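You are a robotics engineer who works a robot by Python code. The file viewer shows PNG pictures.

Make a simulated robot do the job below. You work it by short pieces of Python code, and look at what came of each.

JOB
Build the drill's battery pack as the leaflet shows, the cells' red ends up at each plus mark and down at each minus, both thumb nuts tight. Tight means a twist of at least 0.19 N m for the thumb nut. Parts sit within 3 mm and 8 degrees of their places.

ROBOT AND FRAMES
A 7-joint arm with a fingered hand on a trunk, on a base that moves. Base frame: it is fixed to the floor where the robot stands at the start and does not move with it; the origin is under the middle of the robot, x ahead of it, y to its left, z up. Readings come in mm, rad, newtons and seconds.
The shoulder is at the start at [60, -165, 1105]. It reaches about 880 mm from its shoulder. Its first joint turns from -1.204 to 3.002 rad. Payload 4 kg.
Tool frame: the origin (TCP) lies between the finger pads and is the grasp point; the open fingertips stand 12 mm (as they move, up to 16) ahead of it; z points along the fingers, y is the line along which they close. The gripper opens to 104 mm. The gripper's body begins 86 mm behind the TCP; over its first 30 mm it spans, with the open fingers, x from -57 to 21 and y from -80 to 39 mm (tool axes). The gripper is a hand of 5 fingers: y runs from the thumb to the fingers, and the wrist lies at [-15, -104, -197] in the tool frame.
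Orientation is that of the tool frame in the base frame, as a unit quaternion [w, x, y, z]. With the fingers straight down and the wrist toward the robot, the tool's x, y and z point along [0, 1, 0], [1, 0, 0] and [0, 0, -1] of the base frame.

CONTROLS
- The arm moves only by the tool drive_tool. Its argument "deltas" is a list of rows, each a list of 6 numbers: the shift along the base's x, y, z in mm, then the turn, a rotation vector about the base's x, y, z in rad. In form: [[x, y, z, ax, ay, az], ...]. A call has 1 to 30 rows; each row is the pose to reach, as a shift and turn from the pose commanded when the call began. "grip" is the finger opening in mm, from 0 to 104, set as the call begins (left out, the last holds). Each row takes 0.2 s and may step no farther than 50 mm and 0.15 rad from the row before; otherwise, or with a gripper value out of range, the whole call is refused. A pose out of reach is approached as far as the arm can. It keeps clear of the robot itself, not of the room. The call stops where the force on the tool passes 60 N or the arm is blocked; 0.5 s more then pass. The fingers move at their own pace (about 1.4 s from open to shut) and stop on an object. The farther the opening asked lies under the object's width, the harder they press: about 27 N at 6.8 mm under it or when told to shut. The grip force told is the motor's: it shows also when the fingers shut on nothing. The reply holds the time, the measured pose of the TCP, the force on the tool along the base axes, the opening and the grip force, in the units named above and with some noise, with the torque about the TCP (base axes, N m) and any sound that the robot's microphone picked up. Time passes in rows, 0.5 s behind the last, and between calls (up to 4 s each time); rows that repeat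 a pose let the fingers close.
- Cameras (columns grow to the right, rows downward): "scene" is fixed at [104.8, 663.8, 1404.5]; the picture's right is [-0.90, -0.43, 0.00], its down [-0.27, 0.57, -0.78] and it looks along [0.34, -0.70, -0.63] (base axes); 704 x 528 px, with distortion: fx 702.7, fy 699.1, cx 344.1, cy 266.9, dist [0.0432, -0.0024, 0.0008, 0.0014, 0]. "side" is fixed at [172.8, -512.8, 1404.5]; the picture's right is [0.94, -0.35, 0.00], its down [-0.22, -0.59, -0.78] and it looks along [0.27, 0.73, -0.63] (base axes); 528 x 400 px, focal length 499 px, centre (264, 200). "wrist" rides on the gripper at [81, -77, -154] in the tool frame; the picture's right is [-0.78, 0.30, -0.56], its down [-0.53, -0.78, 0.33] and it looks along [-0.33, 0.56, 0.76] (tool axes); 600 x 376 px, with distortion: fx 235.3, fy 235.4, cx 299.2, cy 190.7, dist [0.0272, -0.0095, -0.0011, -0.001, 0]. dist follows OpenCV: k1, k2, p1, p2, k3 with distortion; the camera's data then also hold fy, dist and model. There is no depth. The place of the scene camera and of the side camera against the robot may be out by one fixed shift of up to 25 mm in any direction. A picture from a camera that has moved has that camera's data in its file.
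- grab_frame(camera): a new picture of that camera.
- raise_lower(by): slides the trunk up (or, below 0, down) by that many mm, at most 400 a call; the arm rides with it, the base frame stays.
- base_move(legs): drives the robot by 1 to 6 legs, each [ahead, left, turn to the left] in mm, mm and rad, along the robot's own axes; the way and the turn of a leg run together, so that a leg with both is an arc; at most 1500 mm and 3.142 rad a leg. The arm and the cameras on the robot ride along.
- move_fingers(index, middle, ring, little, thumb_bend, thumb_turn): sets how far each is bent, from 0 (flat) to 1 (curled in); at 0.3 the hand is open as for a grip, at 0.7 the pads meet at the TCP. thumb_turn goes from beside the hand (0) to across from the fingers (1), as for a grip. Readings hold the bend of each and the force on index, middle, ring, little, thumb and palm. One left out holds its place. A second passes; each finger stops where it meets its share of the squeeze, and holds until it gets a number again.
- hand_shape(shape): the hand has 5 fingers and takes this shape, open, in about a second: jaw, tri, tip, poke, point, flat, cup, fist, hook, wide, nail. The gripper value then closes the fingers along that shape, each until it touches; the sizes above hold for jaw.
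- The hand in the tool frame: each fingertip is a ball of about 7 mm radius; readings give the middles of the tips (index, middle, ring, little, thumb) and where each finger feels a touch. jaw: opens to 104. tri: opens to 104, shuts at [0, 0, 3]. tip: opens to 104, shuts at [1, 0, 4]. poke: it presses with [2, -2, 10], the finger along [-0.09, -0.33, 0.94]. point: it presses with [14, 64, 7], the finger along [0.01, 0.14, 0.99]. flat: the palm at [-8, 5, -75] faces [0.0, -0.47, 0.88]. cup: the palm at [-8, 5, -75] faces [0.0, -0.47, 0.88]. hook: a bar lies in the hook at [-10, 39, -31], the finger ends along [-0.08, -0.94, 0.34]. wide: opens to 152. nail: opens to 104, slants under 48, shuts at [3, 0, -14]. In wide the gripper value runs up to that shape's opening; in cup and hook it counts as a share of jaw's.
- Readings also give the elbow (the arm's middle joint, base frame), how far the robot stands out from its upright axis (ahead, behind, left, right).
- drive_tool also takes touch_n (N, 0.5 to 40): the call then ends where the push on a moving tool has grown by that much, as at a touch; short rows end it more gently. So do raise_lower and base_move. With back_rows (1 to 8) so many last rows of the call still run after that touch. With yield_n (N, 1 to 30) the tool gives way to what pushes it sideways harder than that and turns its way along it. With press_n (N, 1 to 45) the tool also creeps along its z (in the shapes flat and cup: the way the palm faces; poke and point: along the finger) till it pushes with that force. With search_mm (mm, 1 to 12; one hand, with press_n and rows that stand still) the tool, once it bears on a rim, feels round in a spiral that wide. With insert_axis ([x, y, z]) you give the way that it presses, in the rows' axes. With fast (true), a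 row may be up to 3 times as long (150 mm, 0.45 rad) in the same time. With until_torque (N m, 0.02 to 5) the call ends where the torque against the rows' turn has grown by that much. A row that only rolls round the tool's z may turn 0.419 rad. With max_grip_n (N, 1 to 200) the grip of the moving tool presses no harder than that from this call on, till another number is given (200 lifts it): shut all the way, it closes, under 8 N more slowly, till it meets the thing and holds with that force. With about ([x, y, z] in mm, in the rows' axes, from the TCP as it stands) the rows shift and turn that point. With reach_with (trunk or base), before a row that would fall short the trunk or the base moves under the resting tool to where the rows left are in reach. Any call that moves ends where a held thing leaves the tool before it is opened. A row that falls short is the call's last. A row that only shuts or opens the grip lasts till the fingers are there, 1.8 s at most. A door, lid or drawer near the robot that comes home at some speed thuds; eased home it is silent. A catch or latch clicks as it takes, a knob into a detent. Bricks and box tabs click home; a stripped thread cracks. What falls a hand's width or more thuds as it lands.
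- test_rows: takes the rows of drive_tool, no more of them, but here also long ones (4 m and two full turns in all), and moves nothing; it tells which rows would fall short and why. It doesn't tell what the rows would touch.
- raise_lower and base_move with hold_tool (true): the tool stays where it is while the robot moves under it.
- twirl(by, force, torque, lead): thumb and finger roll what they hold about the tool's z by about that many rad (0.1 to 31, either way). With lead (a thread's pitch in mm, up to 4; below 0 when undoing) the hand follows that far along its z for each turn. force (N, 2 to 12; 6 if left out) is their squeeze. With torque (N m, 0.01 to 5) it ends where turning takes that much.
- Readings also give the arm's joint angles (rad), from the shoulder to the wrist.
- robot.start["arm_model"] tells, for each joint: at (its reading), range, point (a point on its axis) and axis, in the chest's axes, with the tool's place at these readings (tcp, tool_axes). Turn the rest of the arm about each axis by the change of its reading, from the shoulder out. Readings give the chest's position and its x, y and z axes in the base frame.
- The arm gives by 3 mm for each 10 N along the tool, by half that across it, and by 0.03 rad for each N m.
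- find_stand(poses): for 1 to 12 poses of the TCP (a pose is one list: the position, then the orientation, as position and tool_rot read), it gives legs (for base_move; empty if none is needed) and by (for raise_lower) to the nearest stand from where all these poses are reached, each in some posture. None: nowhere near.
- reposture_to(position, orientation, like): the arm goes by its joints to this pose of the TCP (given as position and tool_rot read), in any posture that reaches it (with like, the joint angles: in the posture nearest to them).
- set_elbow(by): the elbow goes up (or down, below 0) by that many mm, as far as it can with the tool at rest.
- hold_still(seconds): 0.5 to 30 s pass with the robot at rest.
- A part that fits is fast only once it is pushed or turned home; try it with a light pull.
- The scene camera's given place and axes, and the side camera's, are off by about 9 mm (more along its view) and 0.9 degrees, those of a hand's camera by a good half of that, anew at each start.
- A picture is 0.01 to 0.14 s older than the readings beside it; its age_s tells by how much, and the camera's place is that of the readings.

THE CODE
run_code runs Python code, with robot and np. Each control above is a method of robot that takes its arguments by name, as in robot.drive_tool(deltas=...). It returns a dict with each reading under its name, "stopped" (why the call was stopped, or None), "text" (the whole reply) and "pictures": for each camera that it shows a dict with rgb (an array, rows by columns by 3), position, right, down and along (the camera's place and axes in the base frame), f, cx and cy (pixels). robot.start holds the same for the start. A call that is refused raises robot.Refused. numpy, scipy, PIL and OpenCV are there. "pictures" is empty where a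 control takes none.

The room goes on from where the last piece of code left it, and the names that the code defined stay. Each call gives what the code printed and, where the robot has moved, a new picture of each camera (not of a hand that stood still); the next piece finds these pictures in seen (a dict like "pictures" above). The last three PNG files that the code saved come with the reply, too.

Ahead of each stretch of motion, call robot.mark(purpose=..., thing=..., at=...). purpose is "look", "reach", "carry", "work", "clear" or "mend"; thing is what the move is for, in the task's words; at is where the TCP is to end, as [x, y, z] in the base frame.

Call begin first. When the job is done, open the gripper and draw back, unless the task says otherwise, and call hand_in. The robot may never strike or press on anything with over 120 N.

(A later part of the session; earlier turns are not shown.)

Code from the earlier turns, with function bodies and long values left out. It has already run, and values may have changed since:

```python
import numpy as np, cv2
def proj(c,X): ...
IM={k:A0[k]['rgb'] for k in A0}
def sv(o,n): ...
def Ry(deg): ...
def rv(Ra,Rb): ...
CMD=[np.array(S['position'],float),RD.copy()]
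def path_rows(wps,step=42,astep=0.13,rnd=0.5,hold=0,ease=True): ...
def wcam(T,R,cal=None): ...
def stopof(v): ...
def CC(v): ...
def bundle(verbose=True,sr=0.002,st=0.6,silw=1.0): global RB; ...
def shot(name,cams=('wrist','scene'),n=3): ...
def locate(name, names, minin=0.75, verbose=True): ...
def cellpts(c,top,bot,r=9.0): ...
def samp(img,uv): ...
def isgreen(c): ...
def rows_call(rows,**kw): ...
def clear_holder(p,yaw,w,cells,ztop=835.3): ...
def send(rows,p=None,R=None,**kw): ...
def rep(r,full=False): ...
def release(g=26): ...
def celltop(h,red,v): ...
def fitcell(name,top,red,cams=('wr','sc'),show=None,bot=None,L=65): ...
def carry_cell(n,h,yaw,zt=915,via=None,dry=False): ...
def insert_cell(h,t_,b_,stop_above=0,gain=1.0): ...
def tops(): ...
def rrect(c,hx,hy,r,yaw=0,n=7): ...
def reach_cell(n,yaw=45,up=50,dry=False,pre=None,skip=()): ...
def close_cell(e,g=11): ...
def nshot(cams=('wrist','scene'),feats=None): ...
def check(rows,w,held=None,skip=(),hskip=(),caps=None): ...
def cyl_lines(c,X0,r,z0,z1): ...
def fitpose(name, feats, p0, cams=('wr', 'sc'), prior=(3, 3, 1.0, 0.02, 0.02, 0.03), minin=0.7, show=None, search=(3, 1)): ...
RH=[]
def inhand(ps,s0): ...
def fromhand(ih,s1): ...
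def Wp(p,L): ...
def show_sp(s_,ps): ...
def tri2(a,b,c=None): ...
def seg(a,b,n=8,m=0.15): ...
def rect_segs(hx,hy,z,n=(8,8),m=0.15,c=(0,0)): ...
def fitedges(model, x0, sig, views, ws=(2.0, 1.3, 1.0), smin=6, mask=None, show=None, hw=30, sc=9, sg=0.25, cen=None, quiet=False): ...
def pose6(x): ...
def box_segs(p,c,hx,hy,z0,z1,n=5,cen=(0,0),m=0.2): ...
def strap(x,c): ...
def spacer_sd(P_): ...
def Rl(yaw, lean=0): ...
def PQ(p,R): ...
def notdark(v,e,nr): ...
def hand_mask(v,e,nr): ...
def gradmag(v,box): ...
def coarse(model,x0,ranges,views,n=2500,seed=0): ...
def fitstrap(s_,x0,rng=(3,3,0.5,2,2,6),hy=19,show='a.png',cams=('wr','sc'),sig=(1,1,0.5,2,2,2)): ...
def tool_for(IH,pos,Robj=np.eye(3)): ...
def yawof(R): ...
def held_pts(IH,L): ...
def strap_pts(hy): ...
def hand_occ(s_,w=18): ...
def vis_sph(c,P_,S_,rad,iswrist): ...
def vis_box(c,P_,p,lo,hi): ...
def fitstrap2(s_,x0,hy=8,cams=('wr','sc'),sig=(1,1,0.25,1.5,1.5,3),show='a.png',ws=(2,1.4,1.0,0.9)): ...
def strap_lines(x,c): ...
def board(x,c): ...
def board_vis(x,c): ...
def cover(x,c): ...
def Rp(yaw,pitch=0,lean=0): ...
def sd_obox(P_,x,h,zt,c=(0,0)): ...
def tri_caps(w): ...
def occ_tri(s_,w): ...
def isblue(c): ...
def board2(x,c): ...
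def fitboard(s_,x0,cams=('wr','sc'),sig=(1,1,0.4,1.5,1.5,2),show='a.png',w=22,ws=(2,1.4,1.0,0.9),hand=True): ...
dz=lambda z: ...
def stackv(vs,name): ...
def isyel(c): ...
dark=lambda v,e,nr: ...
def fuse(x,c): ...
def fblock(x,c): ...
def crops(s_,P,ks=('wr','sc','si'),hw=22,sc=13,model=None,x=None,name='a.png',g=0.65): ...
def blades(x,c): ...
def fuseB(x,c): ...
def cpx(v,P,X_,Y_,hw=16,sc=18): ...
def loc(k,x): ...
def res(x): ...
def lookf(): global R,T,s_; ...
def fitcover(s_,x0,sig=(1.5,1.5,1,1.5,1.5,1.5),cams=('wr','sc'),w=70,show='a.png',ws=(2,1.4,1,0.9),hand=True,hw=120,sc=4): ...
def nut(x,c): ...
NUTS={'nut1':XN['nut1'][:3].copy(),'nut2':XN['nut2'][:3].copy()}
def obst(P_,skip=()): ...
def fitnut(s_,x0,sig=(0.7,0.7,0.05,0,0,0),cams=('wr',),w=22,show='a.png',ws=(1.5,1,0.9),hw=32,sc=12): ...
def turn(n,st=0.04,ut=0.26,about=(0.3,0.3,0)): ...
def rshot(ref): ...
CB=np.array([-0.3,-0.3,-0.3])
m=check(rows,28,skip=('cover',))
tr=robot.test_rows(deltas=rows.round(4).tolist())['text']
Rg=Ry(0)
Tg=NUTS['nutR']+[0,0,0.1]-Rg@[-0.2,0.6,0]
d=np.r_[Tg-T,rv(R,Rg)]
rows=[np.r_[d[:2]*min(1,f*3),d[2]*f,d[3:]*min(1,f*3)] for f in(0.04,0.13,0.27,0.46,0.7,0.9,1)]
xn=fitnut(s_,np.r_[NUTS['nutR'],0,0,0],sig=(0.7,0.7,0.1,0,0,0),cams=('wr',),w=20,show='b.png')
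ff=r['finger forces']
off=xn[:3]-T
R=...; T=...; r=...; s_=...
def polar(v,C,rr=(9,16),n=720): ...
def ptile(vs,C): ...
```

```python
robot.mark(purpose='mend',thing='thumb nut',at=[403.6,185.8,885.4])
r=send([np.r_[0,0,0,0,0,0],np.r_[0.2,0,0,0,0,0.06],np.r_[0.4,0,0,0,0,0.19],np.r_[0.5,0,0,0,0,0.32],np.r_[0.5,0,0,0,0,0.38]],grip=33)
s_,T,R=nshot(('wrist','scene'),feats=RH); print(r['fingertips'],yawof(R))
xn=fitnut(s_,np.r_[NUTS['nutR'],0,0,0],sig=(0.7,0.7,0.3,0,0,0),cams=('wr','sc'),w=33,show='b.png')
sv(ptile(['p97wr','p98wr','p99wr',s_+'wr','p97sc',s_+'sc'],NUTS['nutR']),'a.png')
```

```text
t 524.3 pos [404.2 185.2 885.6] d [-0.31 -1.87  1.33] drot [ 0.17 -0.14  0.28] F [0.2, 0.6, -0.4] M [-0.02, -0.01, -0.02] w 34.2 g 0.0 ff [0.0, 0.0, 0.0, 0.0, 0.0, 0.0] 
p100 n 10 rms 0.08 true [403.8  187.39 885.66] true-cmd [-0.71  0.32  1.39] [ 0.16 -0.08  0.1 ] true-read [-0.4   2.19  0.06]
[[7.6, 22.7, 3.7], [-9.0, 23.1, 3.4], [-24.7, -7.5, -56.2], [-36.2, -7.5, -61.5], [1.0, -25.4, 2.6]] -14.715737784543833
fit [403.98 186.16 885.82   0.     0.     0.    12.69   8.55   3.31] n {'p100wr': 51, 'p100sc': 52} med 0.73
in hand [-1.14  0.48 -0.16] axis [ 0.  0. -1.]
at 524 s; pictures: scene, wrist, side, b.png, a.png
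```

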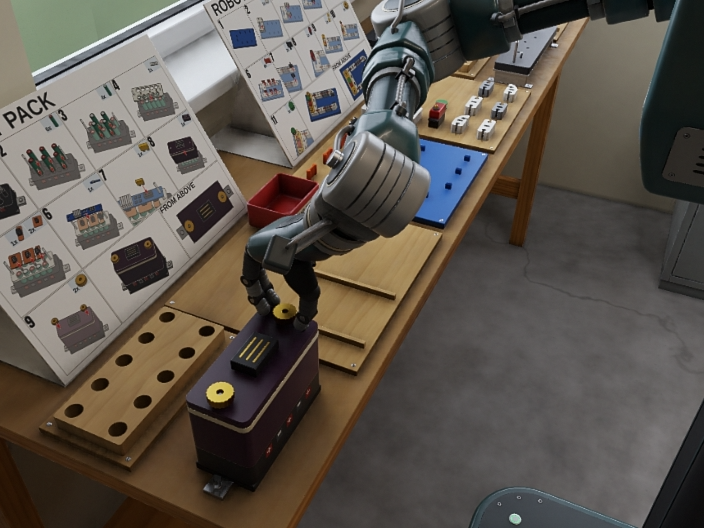

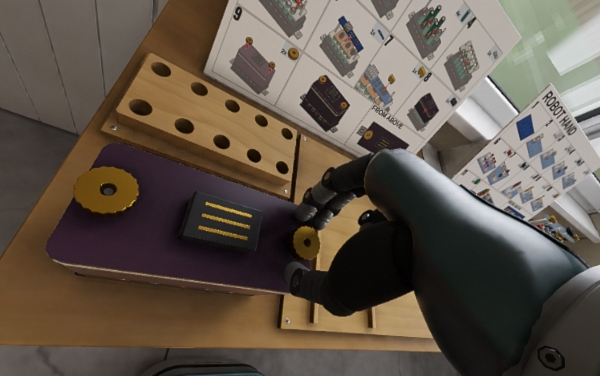

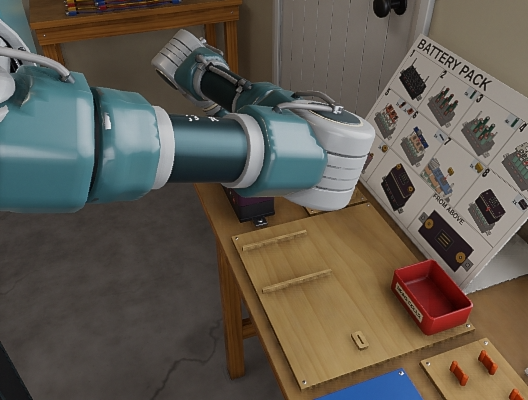

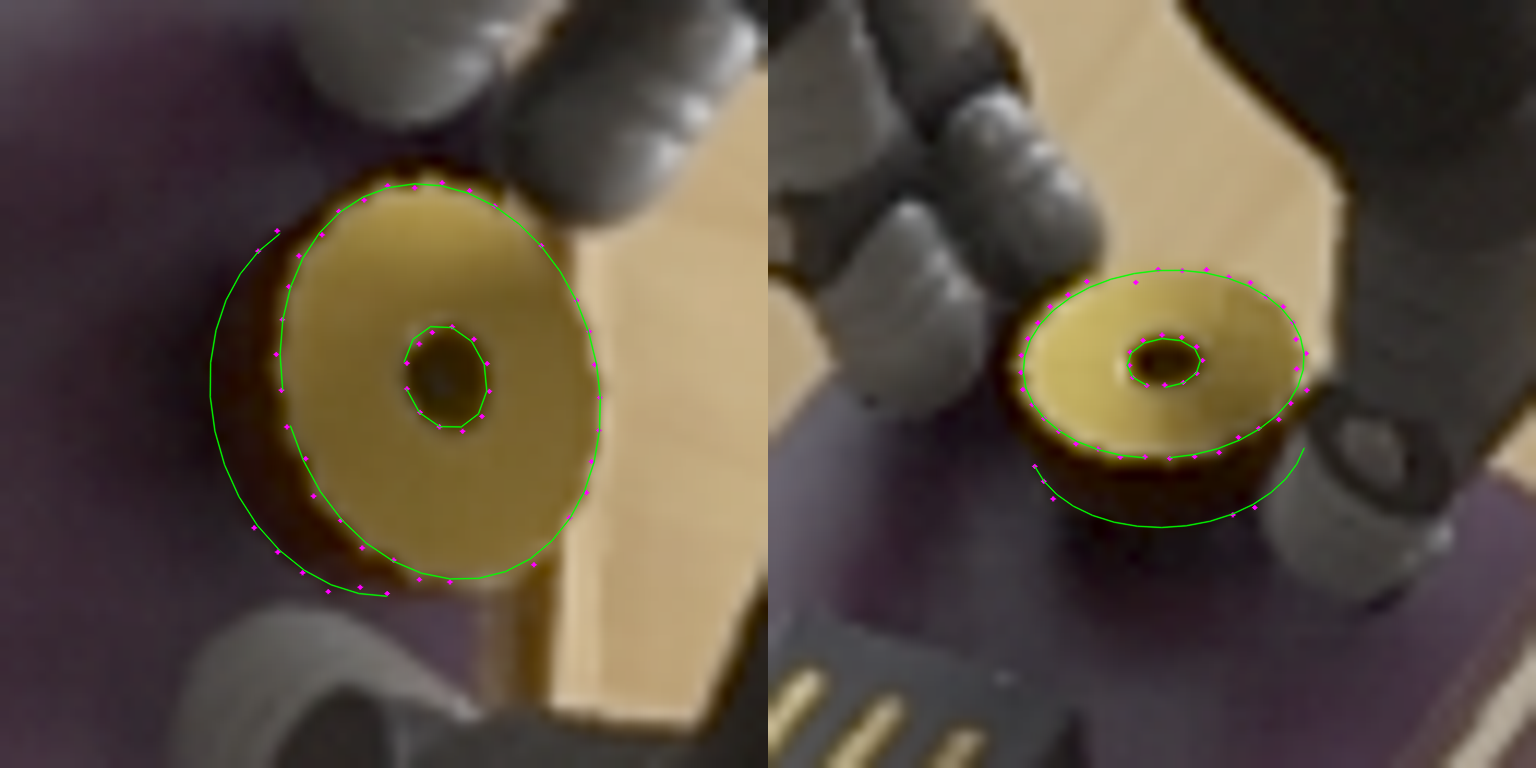

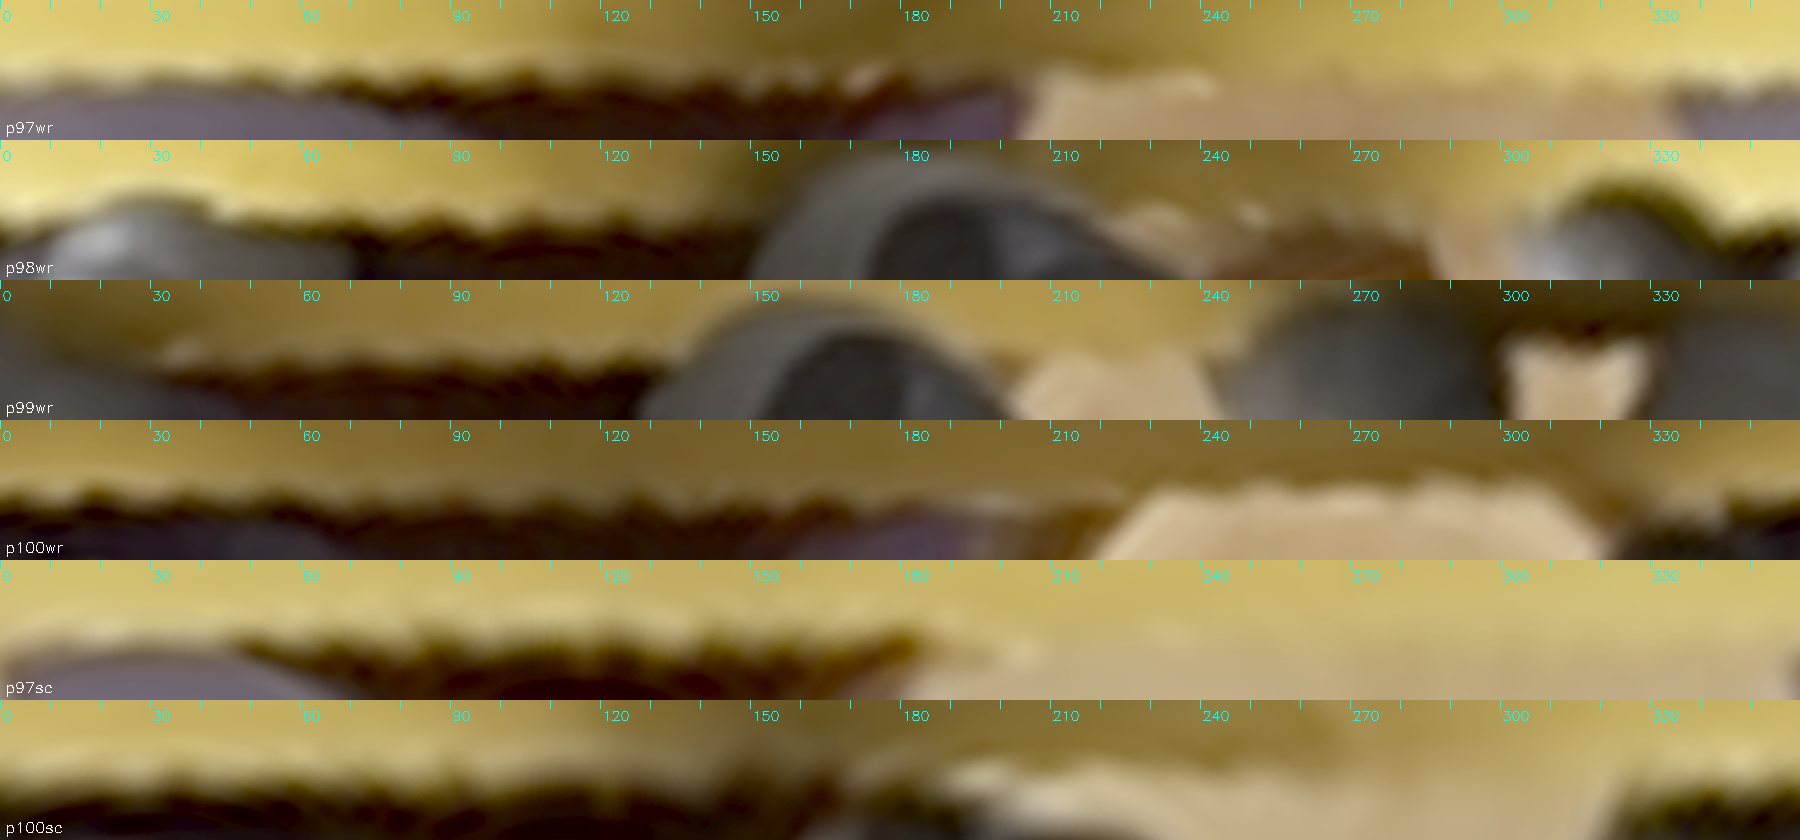

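```python
robot.mark(purpose='work',thing='thumb nut',at=[403.8,186.8,885.4])
r=send([[0,-0.3,0]]*7,grip=0,max_grip_n=40); print(r['fingertips'])
sA,T,R=nshot(('wrist','scene'),feats=RH); off=NUTS['nutR']-T; print(off@R)
if r['grip_force']>23:
    r=turn(5,ut=0.27,about=(float(off[0]),float(off[1]),0))
s_,T,R=nshot(('wrist','scene'),feats=RH); print((NUTS['nutR']-T)@R)
sv(ptile(['p100wr',sA+'wr',s_+'wr','p100sc',sA+'sc',s_+'sc'],NUTS['nutR']),'a.png')
```

```text
t 526.7 pos [404.  186.5 884. ] d [-0.51 -0.27 -0.27] drot [ 0.24 -0.23  0.28] F [-2.1, 2.9, -0.5] M [0.02, -0.08, 0.14] w 12.8 g 27.0 ff [18.9, 17.1, 0.0, 0.0, 26.1, 0.0] 
    mean force: [-1.81, 1.96, -0.47]
    touch: [[6.1, 10.1, 4.3], [-7.6, 10.8, 3.6], -, -, [-0.4, -12.0, 1.7]]
[[8.9, 12.7, 4.8], [-9.4, 14.6, 3.9], [-25.4, -5.2, -64.7], [-37.3, -4.6, -70.8], [-2.2, -16.4, 1.9]]
p101 n 10 rms 0.07 true [403.84 188.42 884.86] true-cmd [-0.67  1.65  0.59] [ 0.23 -0.13  0.23] true-read [-0.16  1.92  0.86]
[-2.53  1.08 -0.55]
t 528.2 pos [407.5 189.7 882.7] d [ 2.99  2.93 -1.57] drot [ 0.33 -0.2   0.54] F [3.4, 9.0, 0.1] M [-0.01, 0.01, 0.18] w 14.0 g 26.9 ff [19.7, 17.0, 0.0, 0.0, 19.7, 0.0] 
    touch: [[4.4, 8.1, 3.5], [-9.1, 11.2, 3.7], -, -, [4.3, -9.1, 0.9]]
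[[7.0, 10.4, 4.2], [-10.6, 14.9, 3.8], [-25.2, -3.2, -64.7], [-37.3, -4.6, -70.8], [5.6, -12.8, 2.0]] turned -11.192626721682831 yaw -25.73503372594797
p102 n 10 rms 0.08 true [406.43 190.68 884.55] true-cmd [1.92 3.9  0.28] [ 0.3  -0.12  0.43] true-read [-1.07  0.98  1.85]
[-5.42  0.21 -0.88]
at 528 s; pictures: scene, wrist, side, a.png
```

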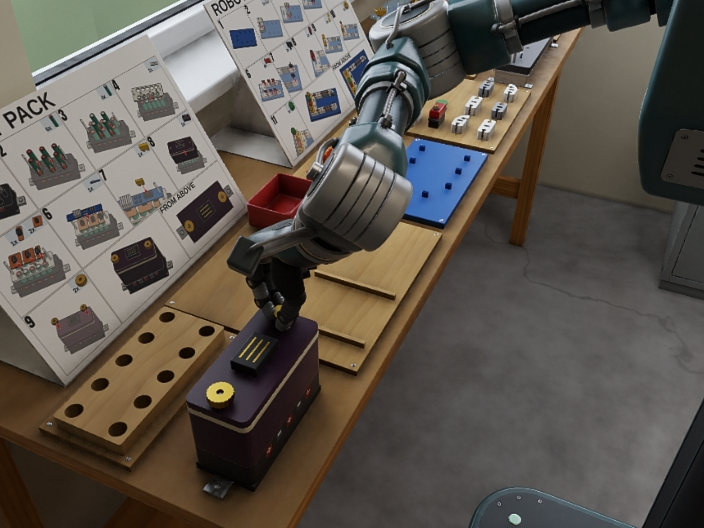

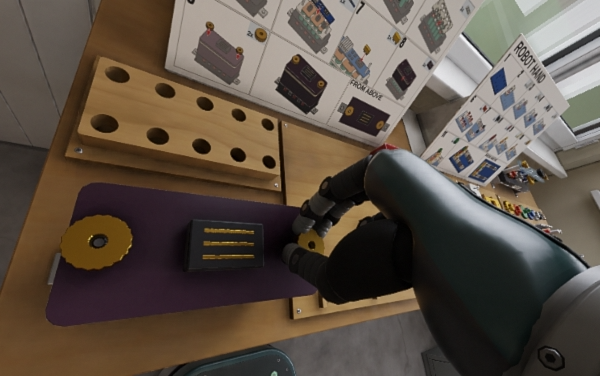

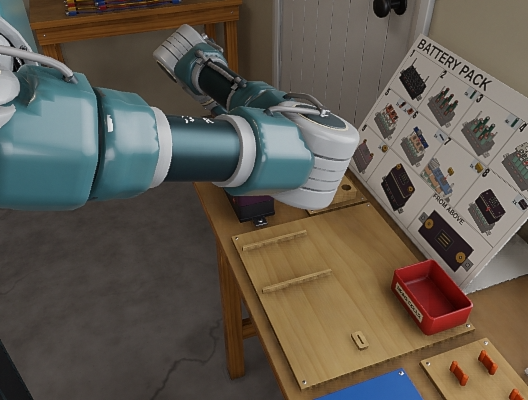

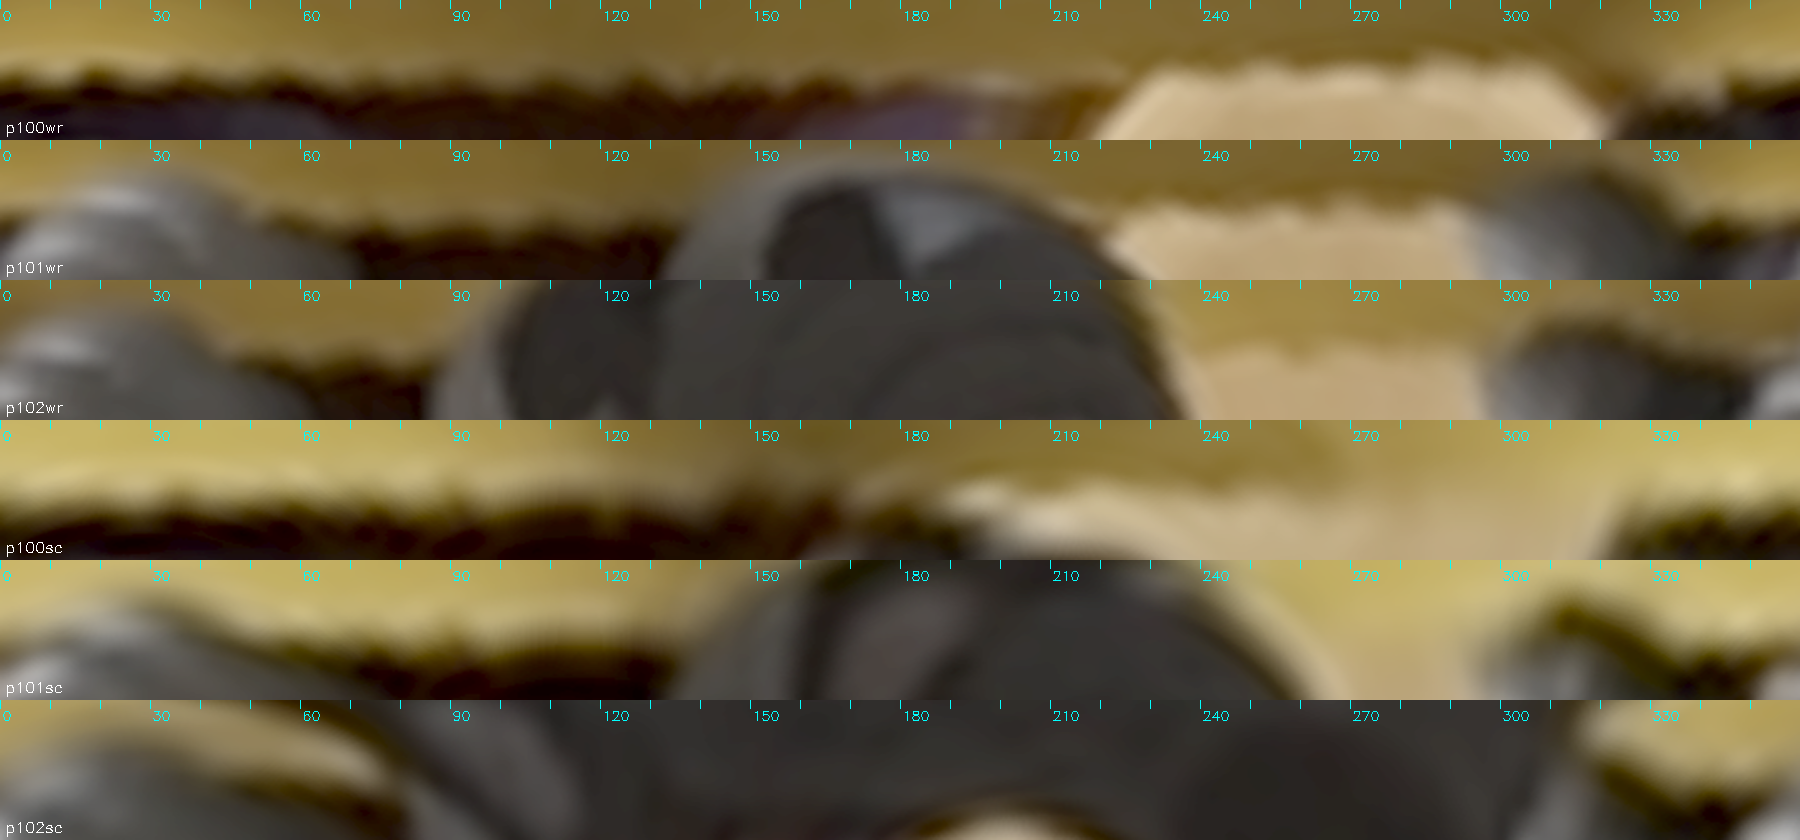

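```python
robot.mark(purpose='mend',thing='thumb nut',at=[403.6,185.9,885.4])
r=send([np.r_[0,0,0,0,0,0],np.r_[-0.4,-0.7,0.2,0,0,0.05],np.r_[-0.8,-1.4,0.3,0,0,0.17],np.r_[-0.8,-1.4,0.3,0,0,0.27]],grip=33)
s_,T,R=nshot(('wrist','scene'),feats=RH); print(r['fingertips'],yawof(R))
xn=fitnut(s_,np.r_[NUTS['nutR'],0,0,0],sig=(0.7,0.7,0.05,0,0,0),cams=('wr',),w=33,show=None)
def phase(v,C,arcs):
    im=polar(v,C,rr=(10,15.5)).astype(float); f=cv2.GaussianBlur(im,(0,0),sigmaX=2,sigmaY=2)
    g=np.linalg.norm(np.gradient(f,axis=0),axis=2); rs=np.arange(10,15.5,0.1)[:g.shape[0]]
    w=np.clip(g-0.5*g.max(0),0,None)**2*(np.abs(rs-12.7)<1.6)[:,None]; re=(w*rs[:,None]).sum(0)/(w.sum(0)+1e-9)
    a=np.arange(720)*0.5; out=[]
    for lo,hi in arcs:
        m=(a>=lo)&(a<=hi); t=np.radians(a[m]); tt=t-t.mean()
        A=np.c_[np.ones(m.sum()),tt,tt**2,np.cos(20*t),np.sin(20*t)]; c=np.linalg.lstsq(A,re[m],rcond=None)[0]
        out.append((round(float(np.degrees(np.arctan2(c[4],c[3]))/20%18),1),round(float(np.hypot(c[3],c[4])),2)))
    return out
for v,arcs in(('p97wr',[(60,140),(335,359)]),('p98wr',[(72,142)]),('p99wr',[(45,125)]),('p100wr',[(60,140),(235,305)]),('p101wr',[(72,130),(235,290)]),('p102wr',[(242,292)]),(s_+'wr',[(60,140),(235,305)])):
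    print(v,phase(v,NUTS['nutR'],arcs))
```

```text
t 530.5 pos [404.9 183.5 885. ] d [ 1.19 -1.87  0.43] drot [0.27 0.11 0.26] F [-0.3, -0.4, 1.0] M [0.01, -0.01, -0.02] w 35.0 g 0.0 ff [0.0, 0.0, 0.0, 0.0, 0.0, 0.1] 
p103 n 10 rms 0.08 true [403.87 184.81 885.25] true-cmd [ 0.16 -0.57  0.68] [0.19 0.15 0.21] true-read [-1.03  1.31  0.25]
[[9.6, 24.0, 3.5], [-9.1, 23.4, 4.1], [-25.3, -6.8, -54.2], [-36.2, -8.4, -61.4], [-0.4, -24.9, 3.0]] -10.598923803110557
fit [404.21 185.77 885.41   0.     0.     0.    12.69   8.55   3.31] n {'p103wr': 53} med 0.88
in hand [ 1.01  0.16 -0.16] axis [ 0.  0. -1.]
p97wr [(5.6, 0.18), (6.0, 0.14)]
p98wr [(6.7, 0.23)]
p99wr [(9.7, 0.15)]
p100wr [(11.2, 0.21), (10.0, 0.16)]
p101wr [(11.0, 0.17), (10.4, 0.21)]
p102wr [(8.1, 0.25)]
p103wr [(9.9, 0.25), (10.3, 0.34)]
at 531 s; pictures: scene, wrist, side
```

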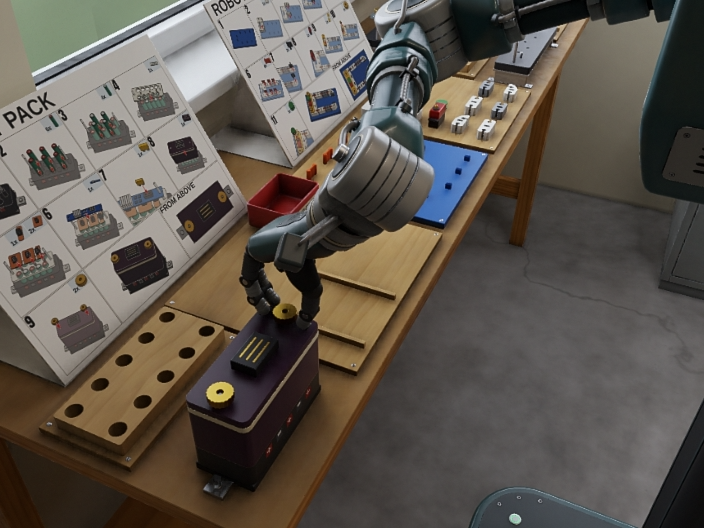

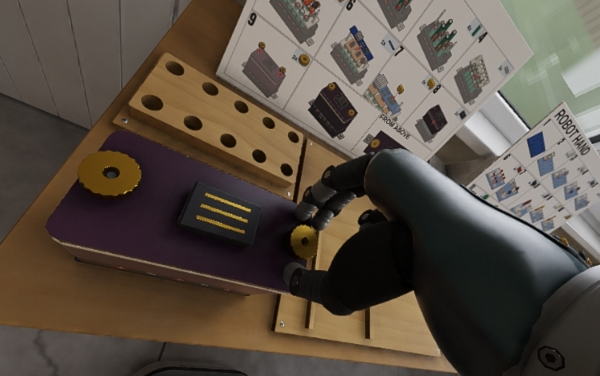

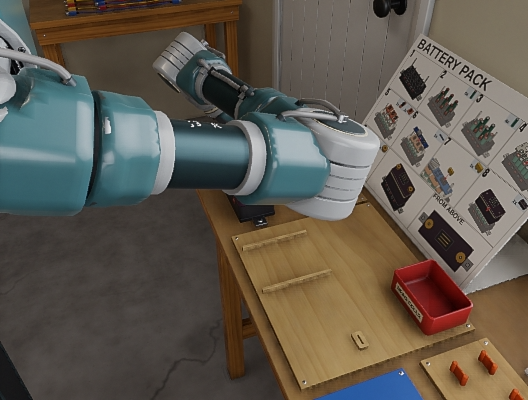

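```python
sft=R@[1.0,-0.3,0]
r=send([sft],grip=29)
s_,T,R=nshot(('wrist','scene'),feats=RH); print(r['fingertips'],r['finger forces'])
xn=fitnut(s_,np.r_[NUTS['nutR'],0,0,0],sig=(0.7,0.7,0.05,0,0,0),cams=('wr',),w=29,show='a.png')
```

```text
t 531.2 pos [405.1 183.7 885. ] d [ 1.5  -2.71  0.43] drot [0.27 0.11 0.1 ] F [-1.8, -0.1, 0.3] M [-0.02, 0.02, -0.03] w 28.1 g 0.1 ff [0.1, 0.0, 0.0, 0.1, 0.8, 0.1] 
    touch: [-, -, -, -, [1.2, -13.5, 2.5]]
p104 n 10 rms 0.07 true [404.18 184.9  885.32] true-cmd [ 0.58 -1.52  0.74] [0.23 0.16 0.08] true-read [-0.92  1.2   0.32]
[[9.5, 20.8, 4.0], [-9.8, 19.8, 4.4], [-25.1, -6.8, -55.2], [-36.2, -8.4, -61.4], [0.1, -19.7, 2.9]] [0.1, 0.0, 0.0, 0.1, 0.8, 0.1]
fit [404.28 185.72 885.4    0.     0.     0.    12.69   8.55   3.31] n {'p104wr': 46} med 0.57
in hand [ 0.83 -0.05 -0.08] axis [ 0.  0. -1.]
at 531 s; pictures: scene, wrist, side, a.png
```

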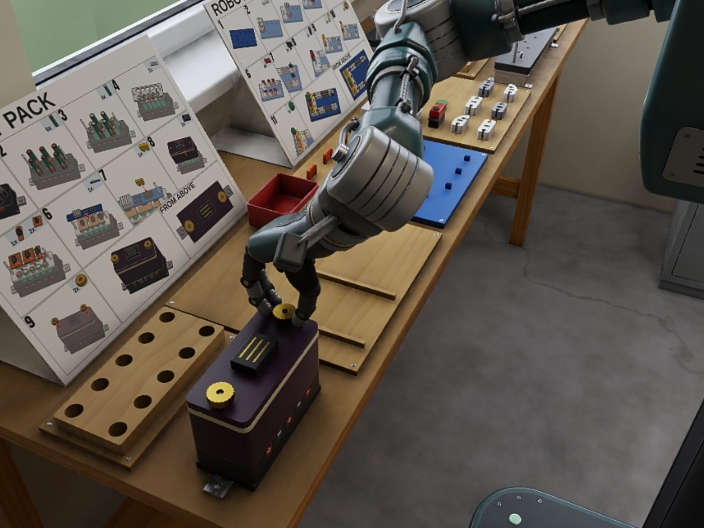

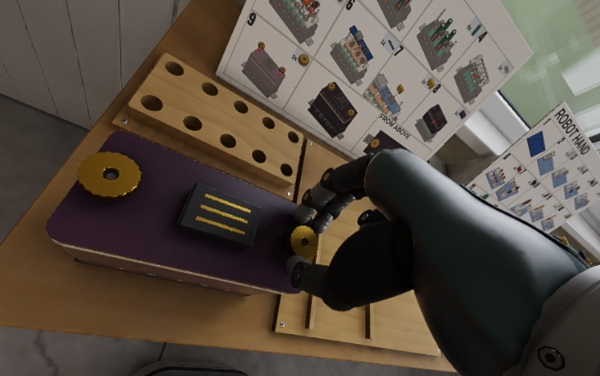

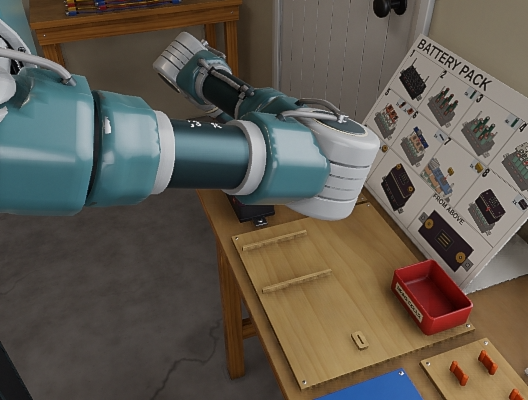

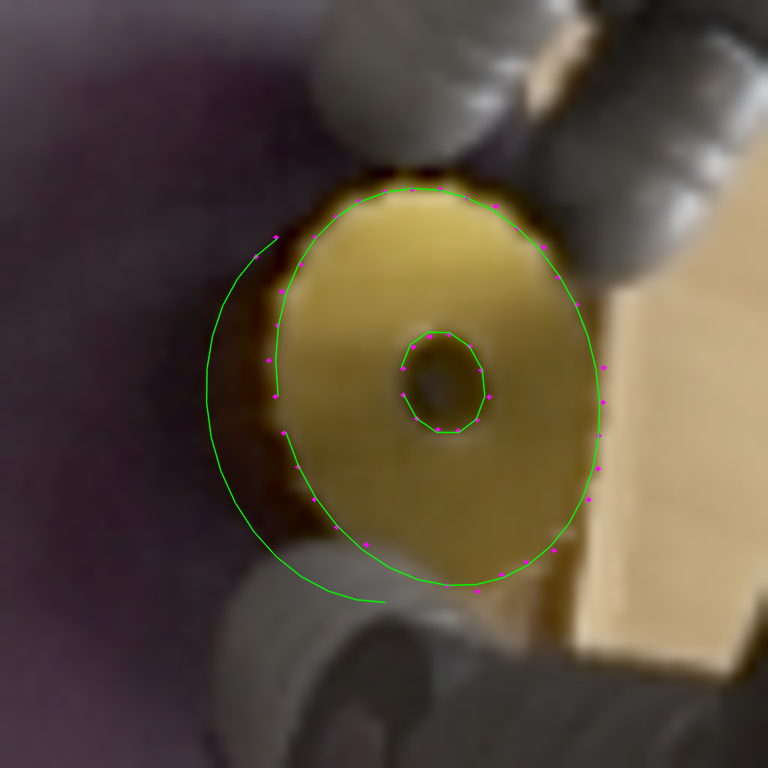

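```python
r=send([R@[1.0,-0.5,0]])
s_,T,R=nshot(('wrist','scene'),feats=RH)
xn=fitnut(s_,np.r_[NUTS['nutR'],0,0,0],sig=(0.7,0.7,0.05,0,0,0),cams=('wr',),w=29,show=None)
ih=inhand(pose6(xn),s_)[0]
if -0.75<ih[0]<0.45:
    robot.mark(purpose='work',thing='thumb nut',at=T.round(1).tolist())
    r=send([[0]*6]*7,grip=0,max_grip_n=27); print(r['fingertips'])
    s_,T,R=nshot(('wrist','scene'),feats=RH)
    xn=fitnut(s_,np.r_[NUTS['nutR'],0,0,0],sig=(0.7,0.7,0.05,0,0,0),cams=('wr',),w=20)
    print(phase(s_+'wr',NUTS['nutR'],[(72,130),(235,290)]))
```

```text
t 531.9 pos [403.6 186.9 885.1] d [ 0.31 -0.59  0.52] drot [0.27 0.11 0.1 ] F [-0.1, -0.3, -0.2] M [-0.01, 0.07, 0.0] w 30.9 g 0.0 ff [0.0, 0.0, 0.0, 0.1, 0.0, 0.1] 
p105 n 10 rms 0.06 true [403.24 186.7  885.22] true-cmd [-0.06 -0.79  0.65] [0.17 0.14 0.02] true-read [-0.36 -0.2   0.12]
fit [404.04 186.01 885.41   0.     0.     0.    12.69   8.55   3.31] n {'p105wr': 55} med 0.72
in hand [-0.52  0.92 -0.19] axis [ 0.  0. -1.]
t 534.1 pos [403.5 187.2 885. ] d [ 0.21 -0.29  0.42] drot [0.27 0.11 0.1 ] F [-1.6, 0.3, 0.4] M [0.0, 0.0, 0.05] w 16.9 g 18.7 ff [8.4, 7.6, 0.0, 0.0, 16.6, 0.0] 
    mean force: [-0.16, 0.15, 0.09]
    touch: [[5.6, 11.5, 3.5], [-7.0, 11.6, 2.7], -, -, [0.3, -11.8, 2.0]]
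[[8.9, 12.9, 3.4], [-10.0, 14.5, 2.8], [-24.6, -4.9, -65.1], [-37.3, -5.1, -71.2], [0.3, -17.1, 1.7]]
p106 n 10 rms 0.06 true [403.42 187.38 885.62] true-cmd [ 0.13 -0.1   1.04] [0.19 0.1  0.09] true-read [-0.08  0.18  0.62]
fit [403.99 185.87 885.4    0.     0.     0.    12.69   8.55   3.31] n {'p106wr': 36} med 0.77
in hand [-1.38  0.83  0.21] axis [ 0.  0. -1.]
[(9.3, 0.22), (6.1, 0.1)]
at 534 s; pictures: scene, wrist, side, a.png
```

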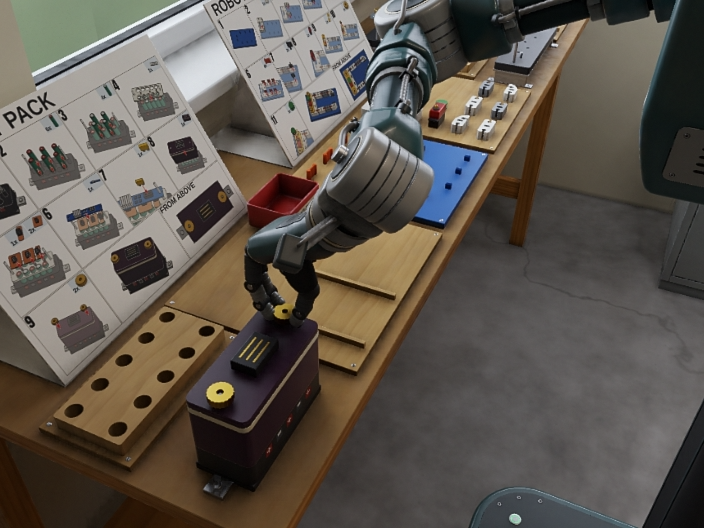

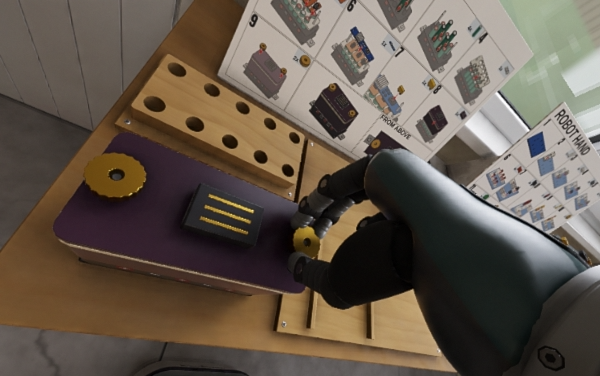

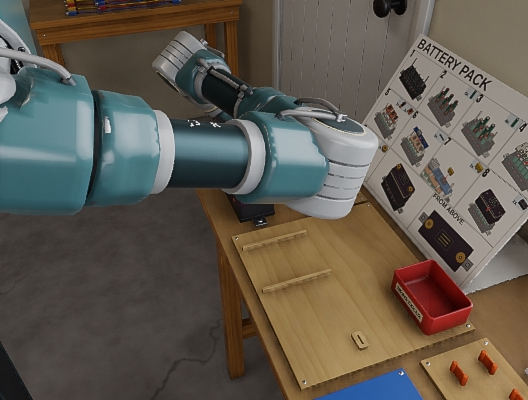

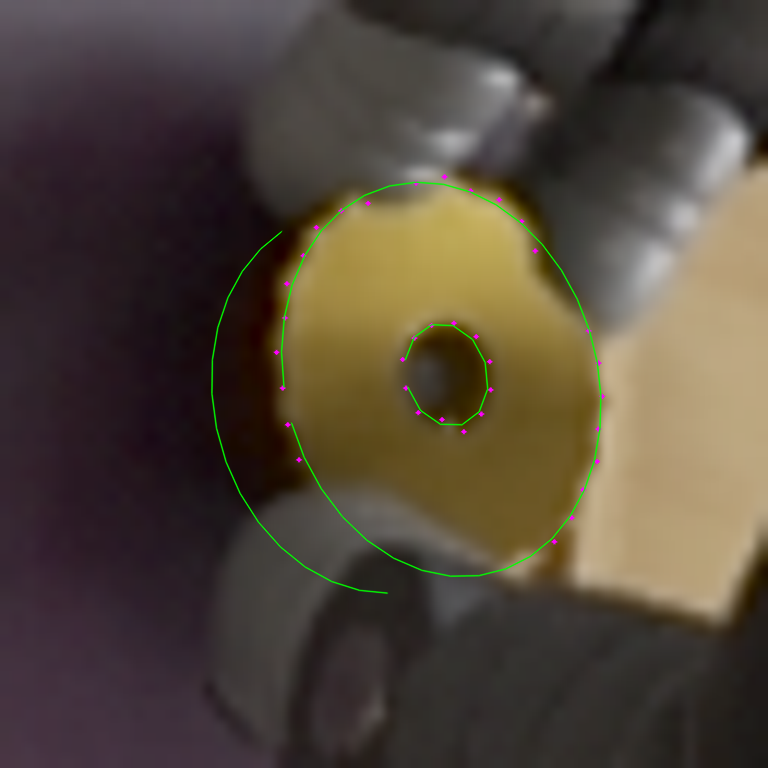

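```python
off=xn[:3]-T
def axisM(r,T):
    rr=(T-NUTS['nutR'])/1000; F=r['wrist_force']; return r['moment'][2]+rr[0]*F[1]-rr[1]*F[0]
r=robot.hold_still(seconds=1.0); rep(r); print(r['fingertips'])
if r['grip_force']>23:
    r=turn(3,st=0.04,ut=0.22,about=(float(off[0])+0.3,float(off[1])+0.8,0))
s_,T,R=nshot(('wrist','scene'),feats=RH); print((NUTS['nutR']-T)@R,axisM(r,T),phase(s_+'wr',NUTS['nutR'],[(65,125),(235,290)]))
crops(s_,T,ks=('wr','sc'),hw=32,sc=12)
```

```text
t 535.1 pos [403.5 187.2 885. ] d [ 0.21 -0.29  0.42] drot [0.27 0.11 0.1 ] F [-0.5, 1.2, 0.1] M [0.02, 0.01, 0.02] w 16.9 g 18.6 ff [8.4, 7.6, 0.1, 0.0, 16.7, 0.0] 
    mean force: [-0.92, 0.42, 0.04]
    touch: [[6.3, 11.3, 4.1], [-7.4, 11.2, 3.3], -, -, [-0.4, -12.6, 1.5]]
[[8.3, 13.4, 4.2], [-10.0, 14.5, 2.8], [-24.6, -4.9, -65.1], [-37.3, -5.1, -71.2], [0.3, -17.1, 1.7]]
p107 n 10 rms 0.06 true [403.44 187.34 885.61] true-cmd [ 0.15 -0.15  1.04] [0.19 0.1  0.09] true-read [-0.06  0.14  0.61]
[-1.46  1.1   0.21] 0.0198470560236311 [(9.4, 0.23), (6.3, 0.11)]
at 535 s; pictures: scene, wrist, side, a.png
```

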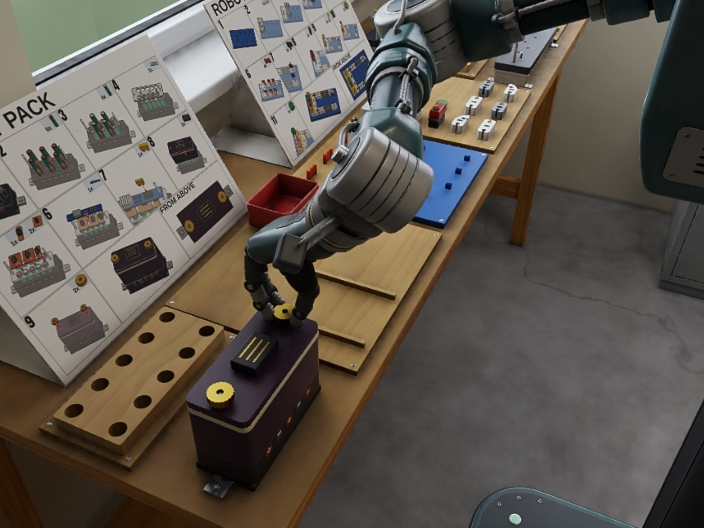

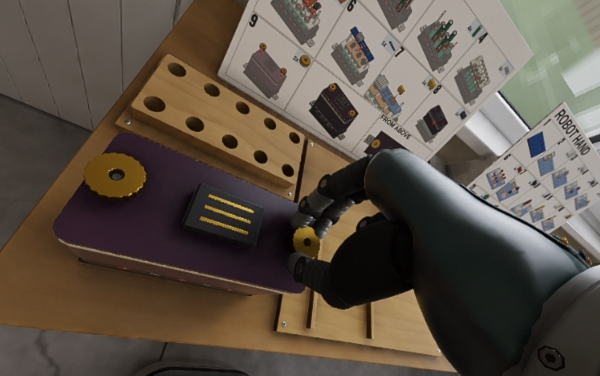

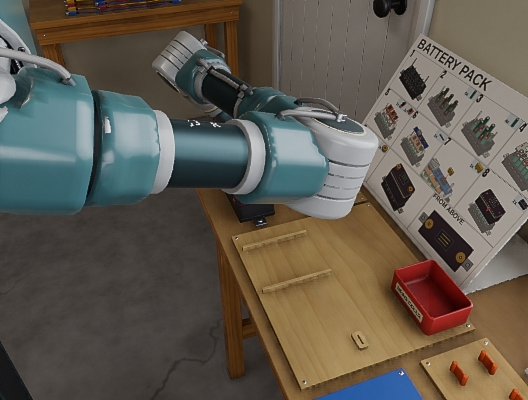

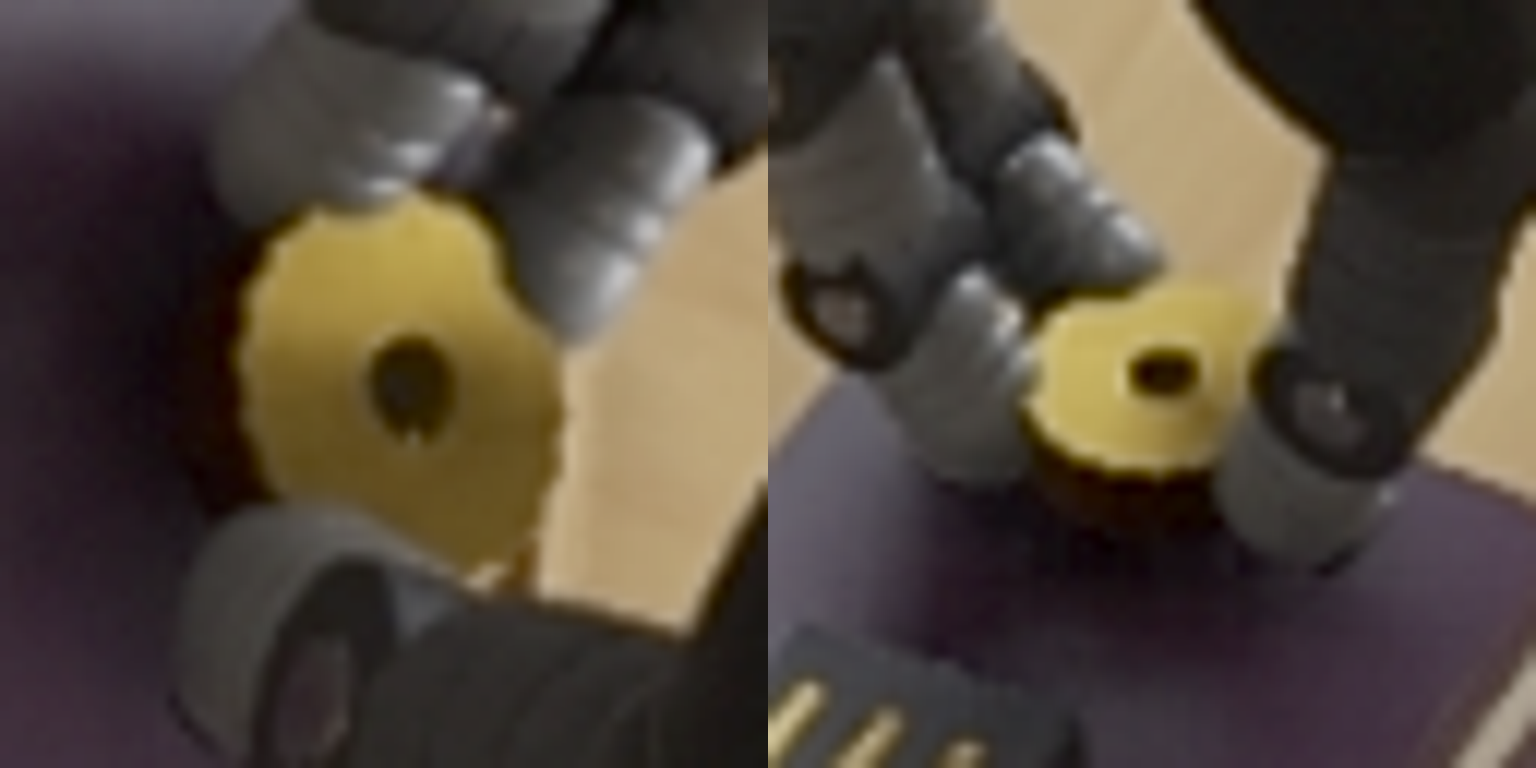

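```python
sft=R@[-1.2,0,0]
r=send([sft]*3,grip=0,max_grip_n=200); print(r['fingertips'])
s_,T,R=nshot(('wrist','scene'),feats=RH); ih=(NUTS['nutR']-T)@R; print(ih,axisM(r,T),np.array(r['wrist_force'])@R)
crops(s_,T,ks=('wr','sc'),hw=32,sc=12)
```

```text
t 536.2 pos [403.6 186.5 885.1] d [0.53 0.19 0.53] drot [0.34 0.02 0.26] F [-0.9, 2.1, 0.8] M [0.03, -0.07, 0.06] w 14.2 g 26.9 ff [13.7, 12.5, 0.1, 0.1, 24.0, 0.0] 
    mean force: [-0.9, 2.24, 0.62]
    touch: [[6.2, 10.2, 3.2], [-5.0, 12.0, 2.4], -, -, [1.5, -12.0, 2.0]]
[[10.0, 12.9, 4.1], [-9.5, 15.3, 3.7], [-24.8, -4.0, -65.7], [-37.3, -5.1, -71.2], [0.3, -17.1, 1.7]]
p108 n 10 rms 0.06 true [403.6  186.71 885.55] true-cmd [0.53 0.4  0.98] [0.23 0.1  0.13] true-read [0.   0.21 0.45]
[-0.87  0.82  0.15] 0.05955072738322265 [ 1.9  -1.27 -0.79]
at 536 s; pictures: scene, wrist, side, a.png
```

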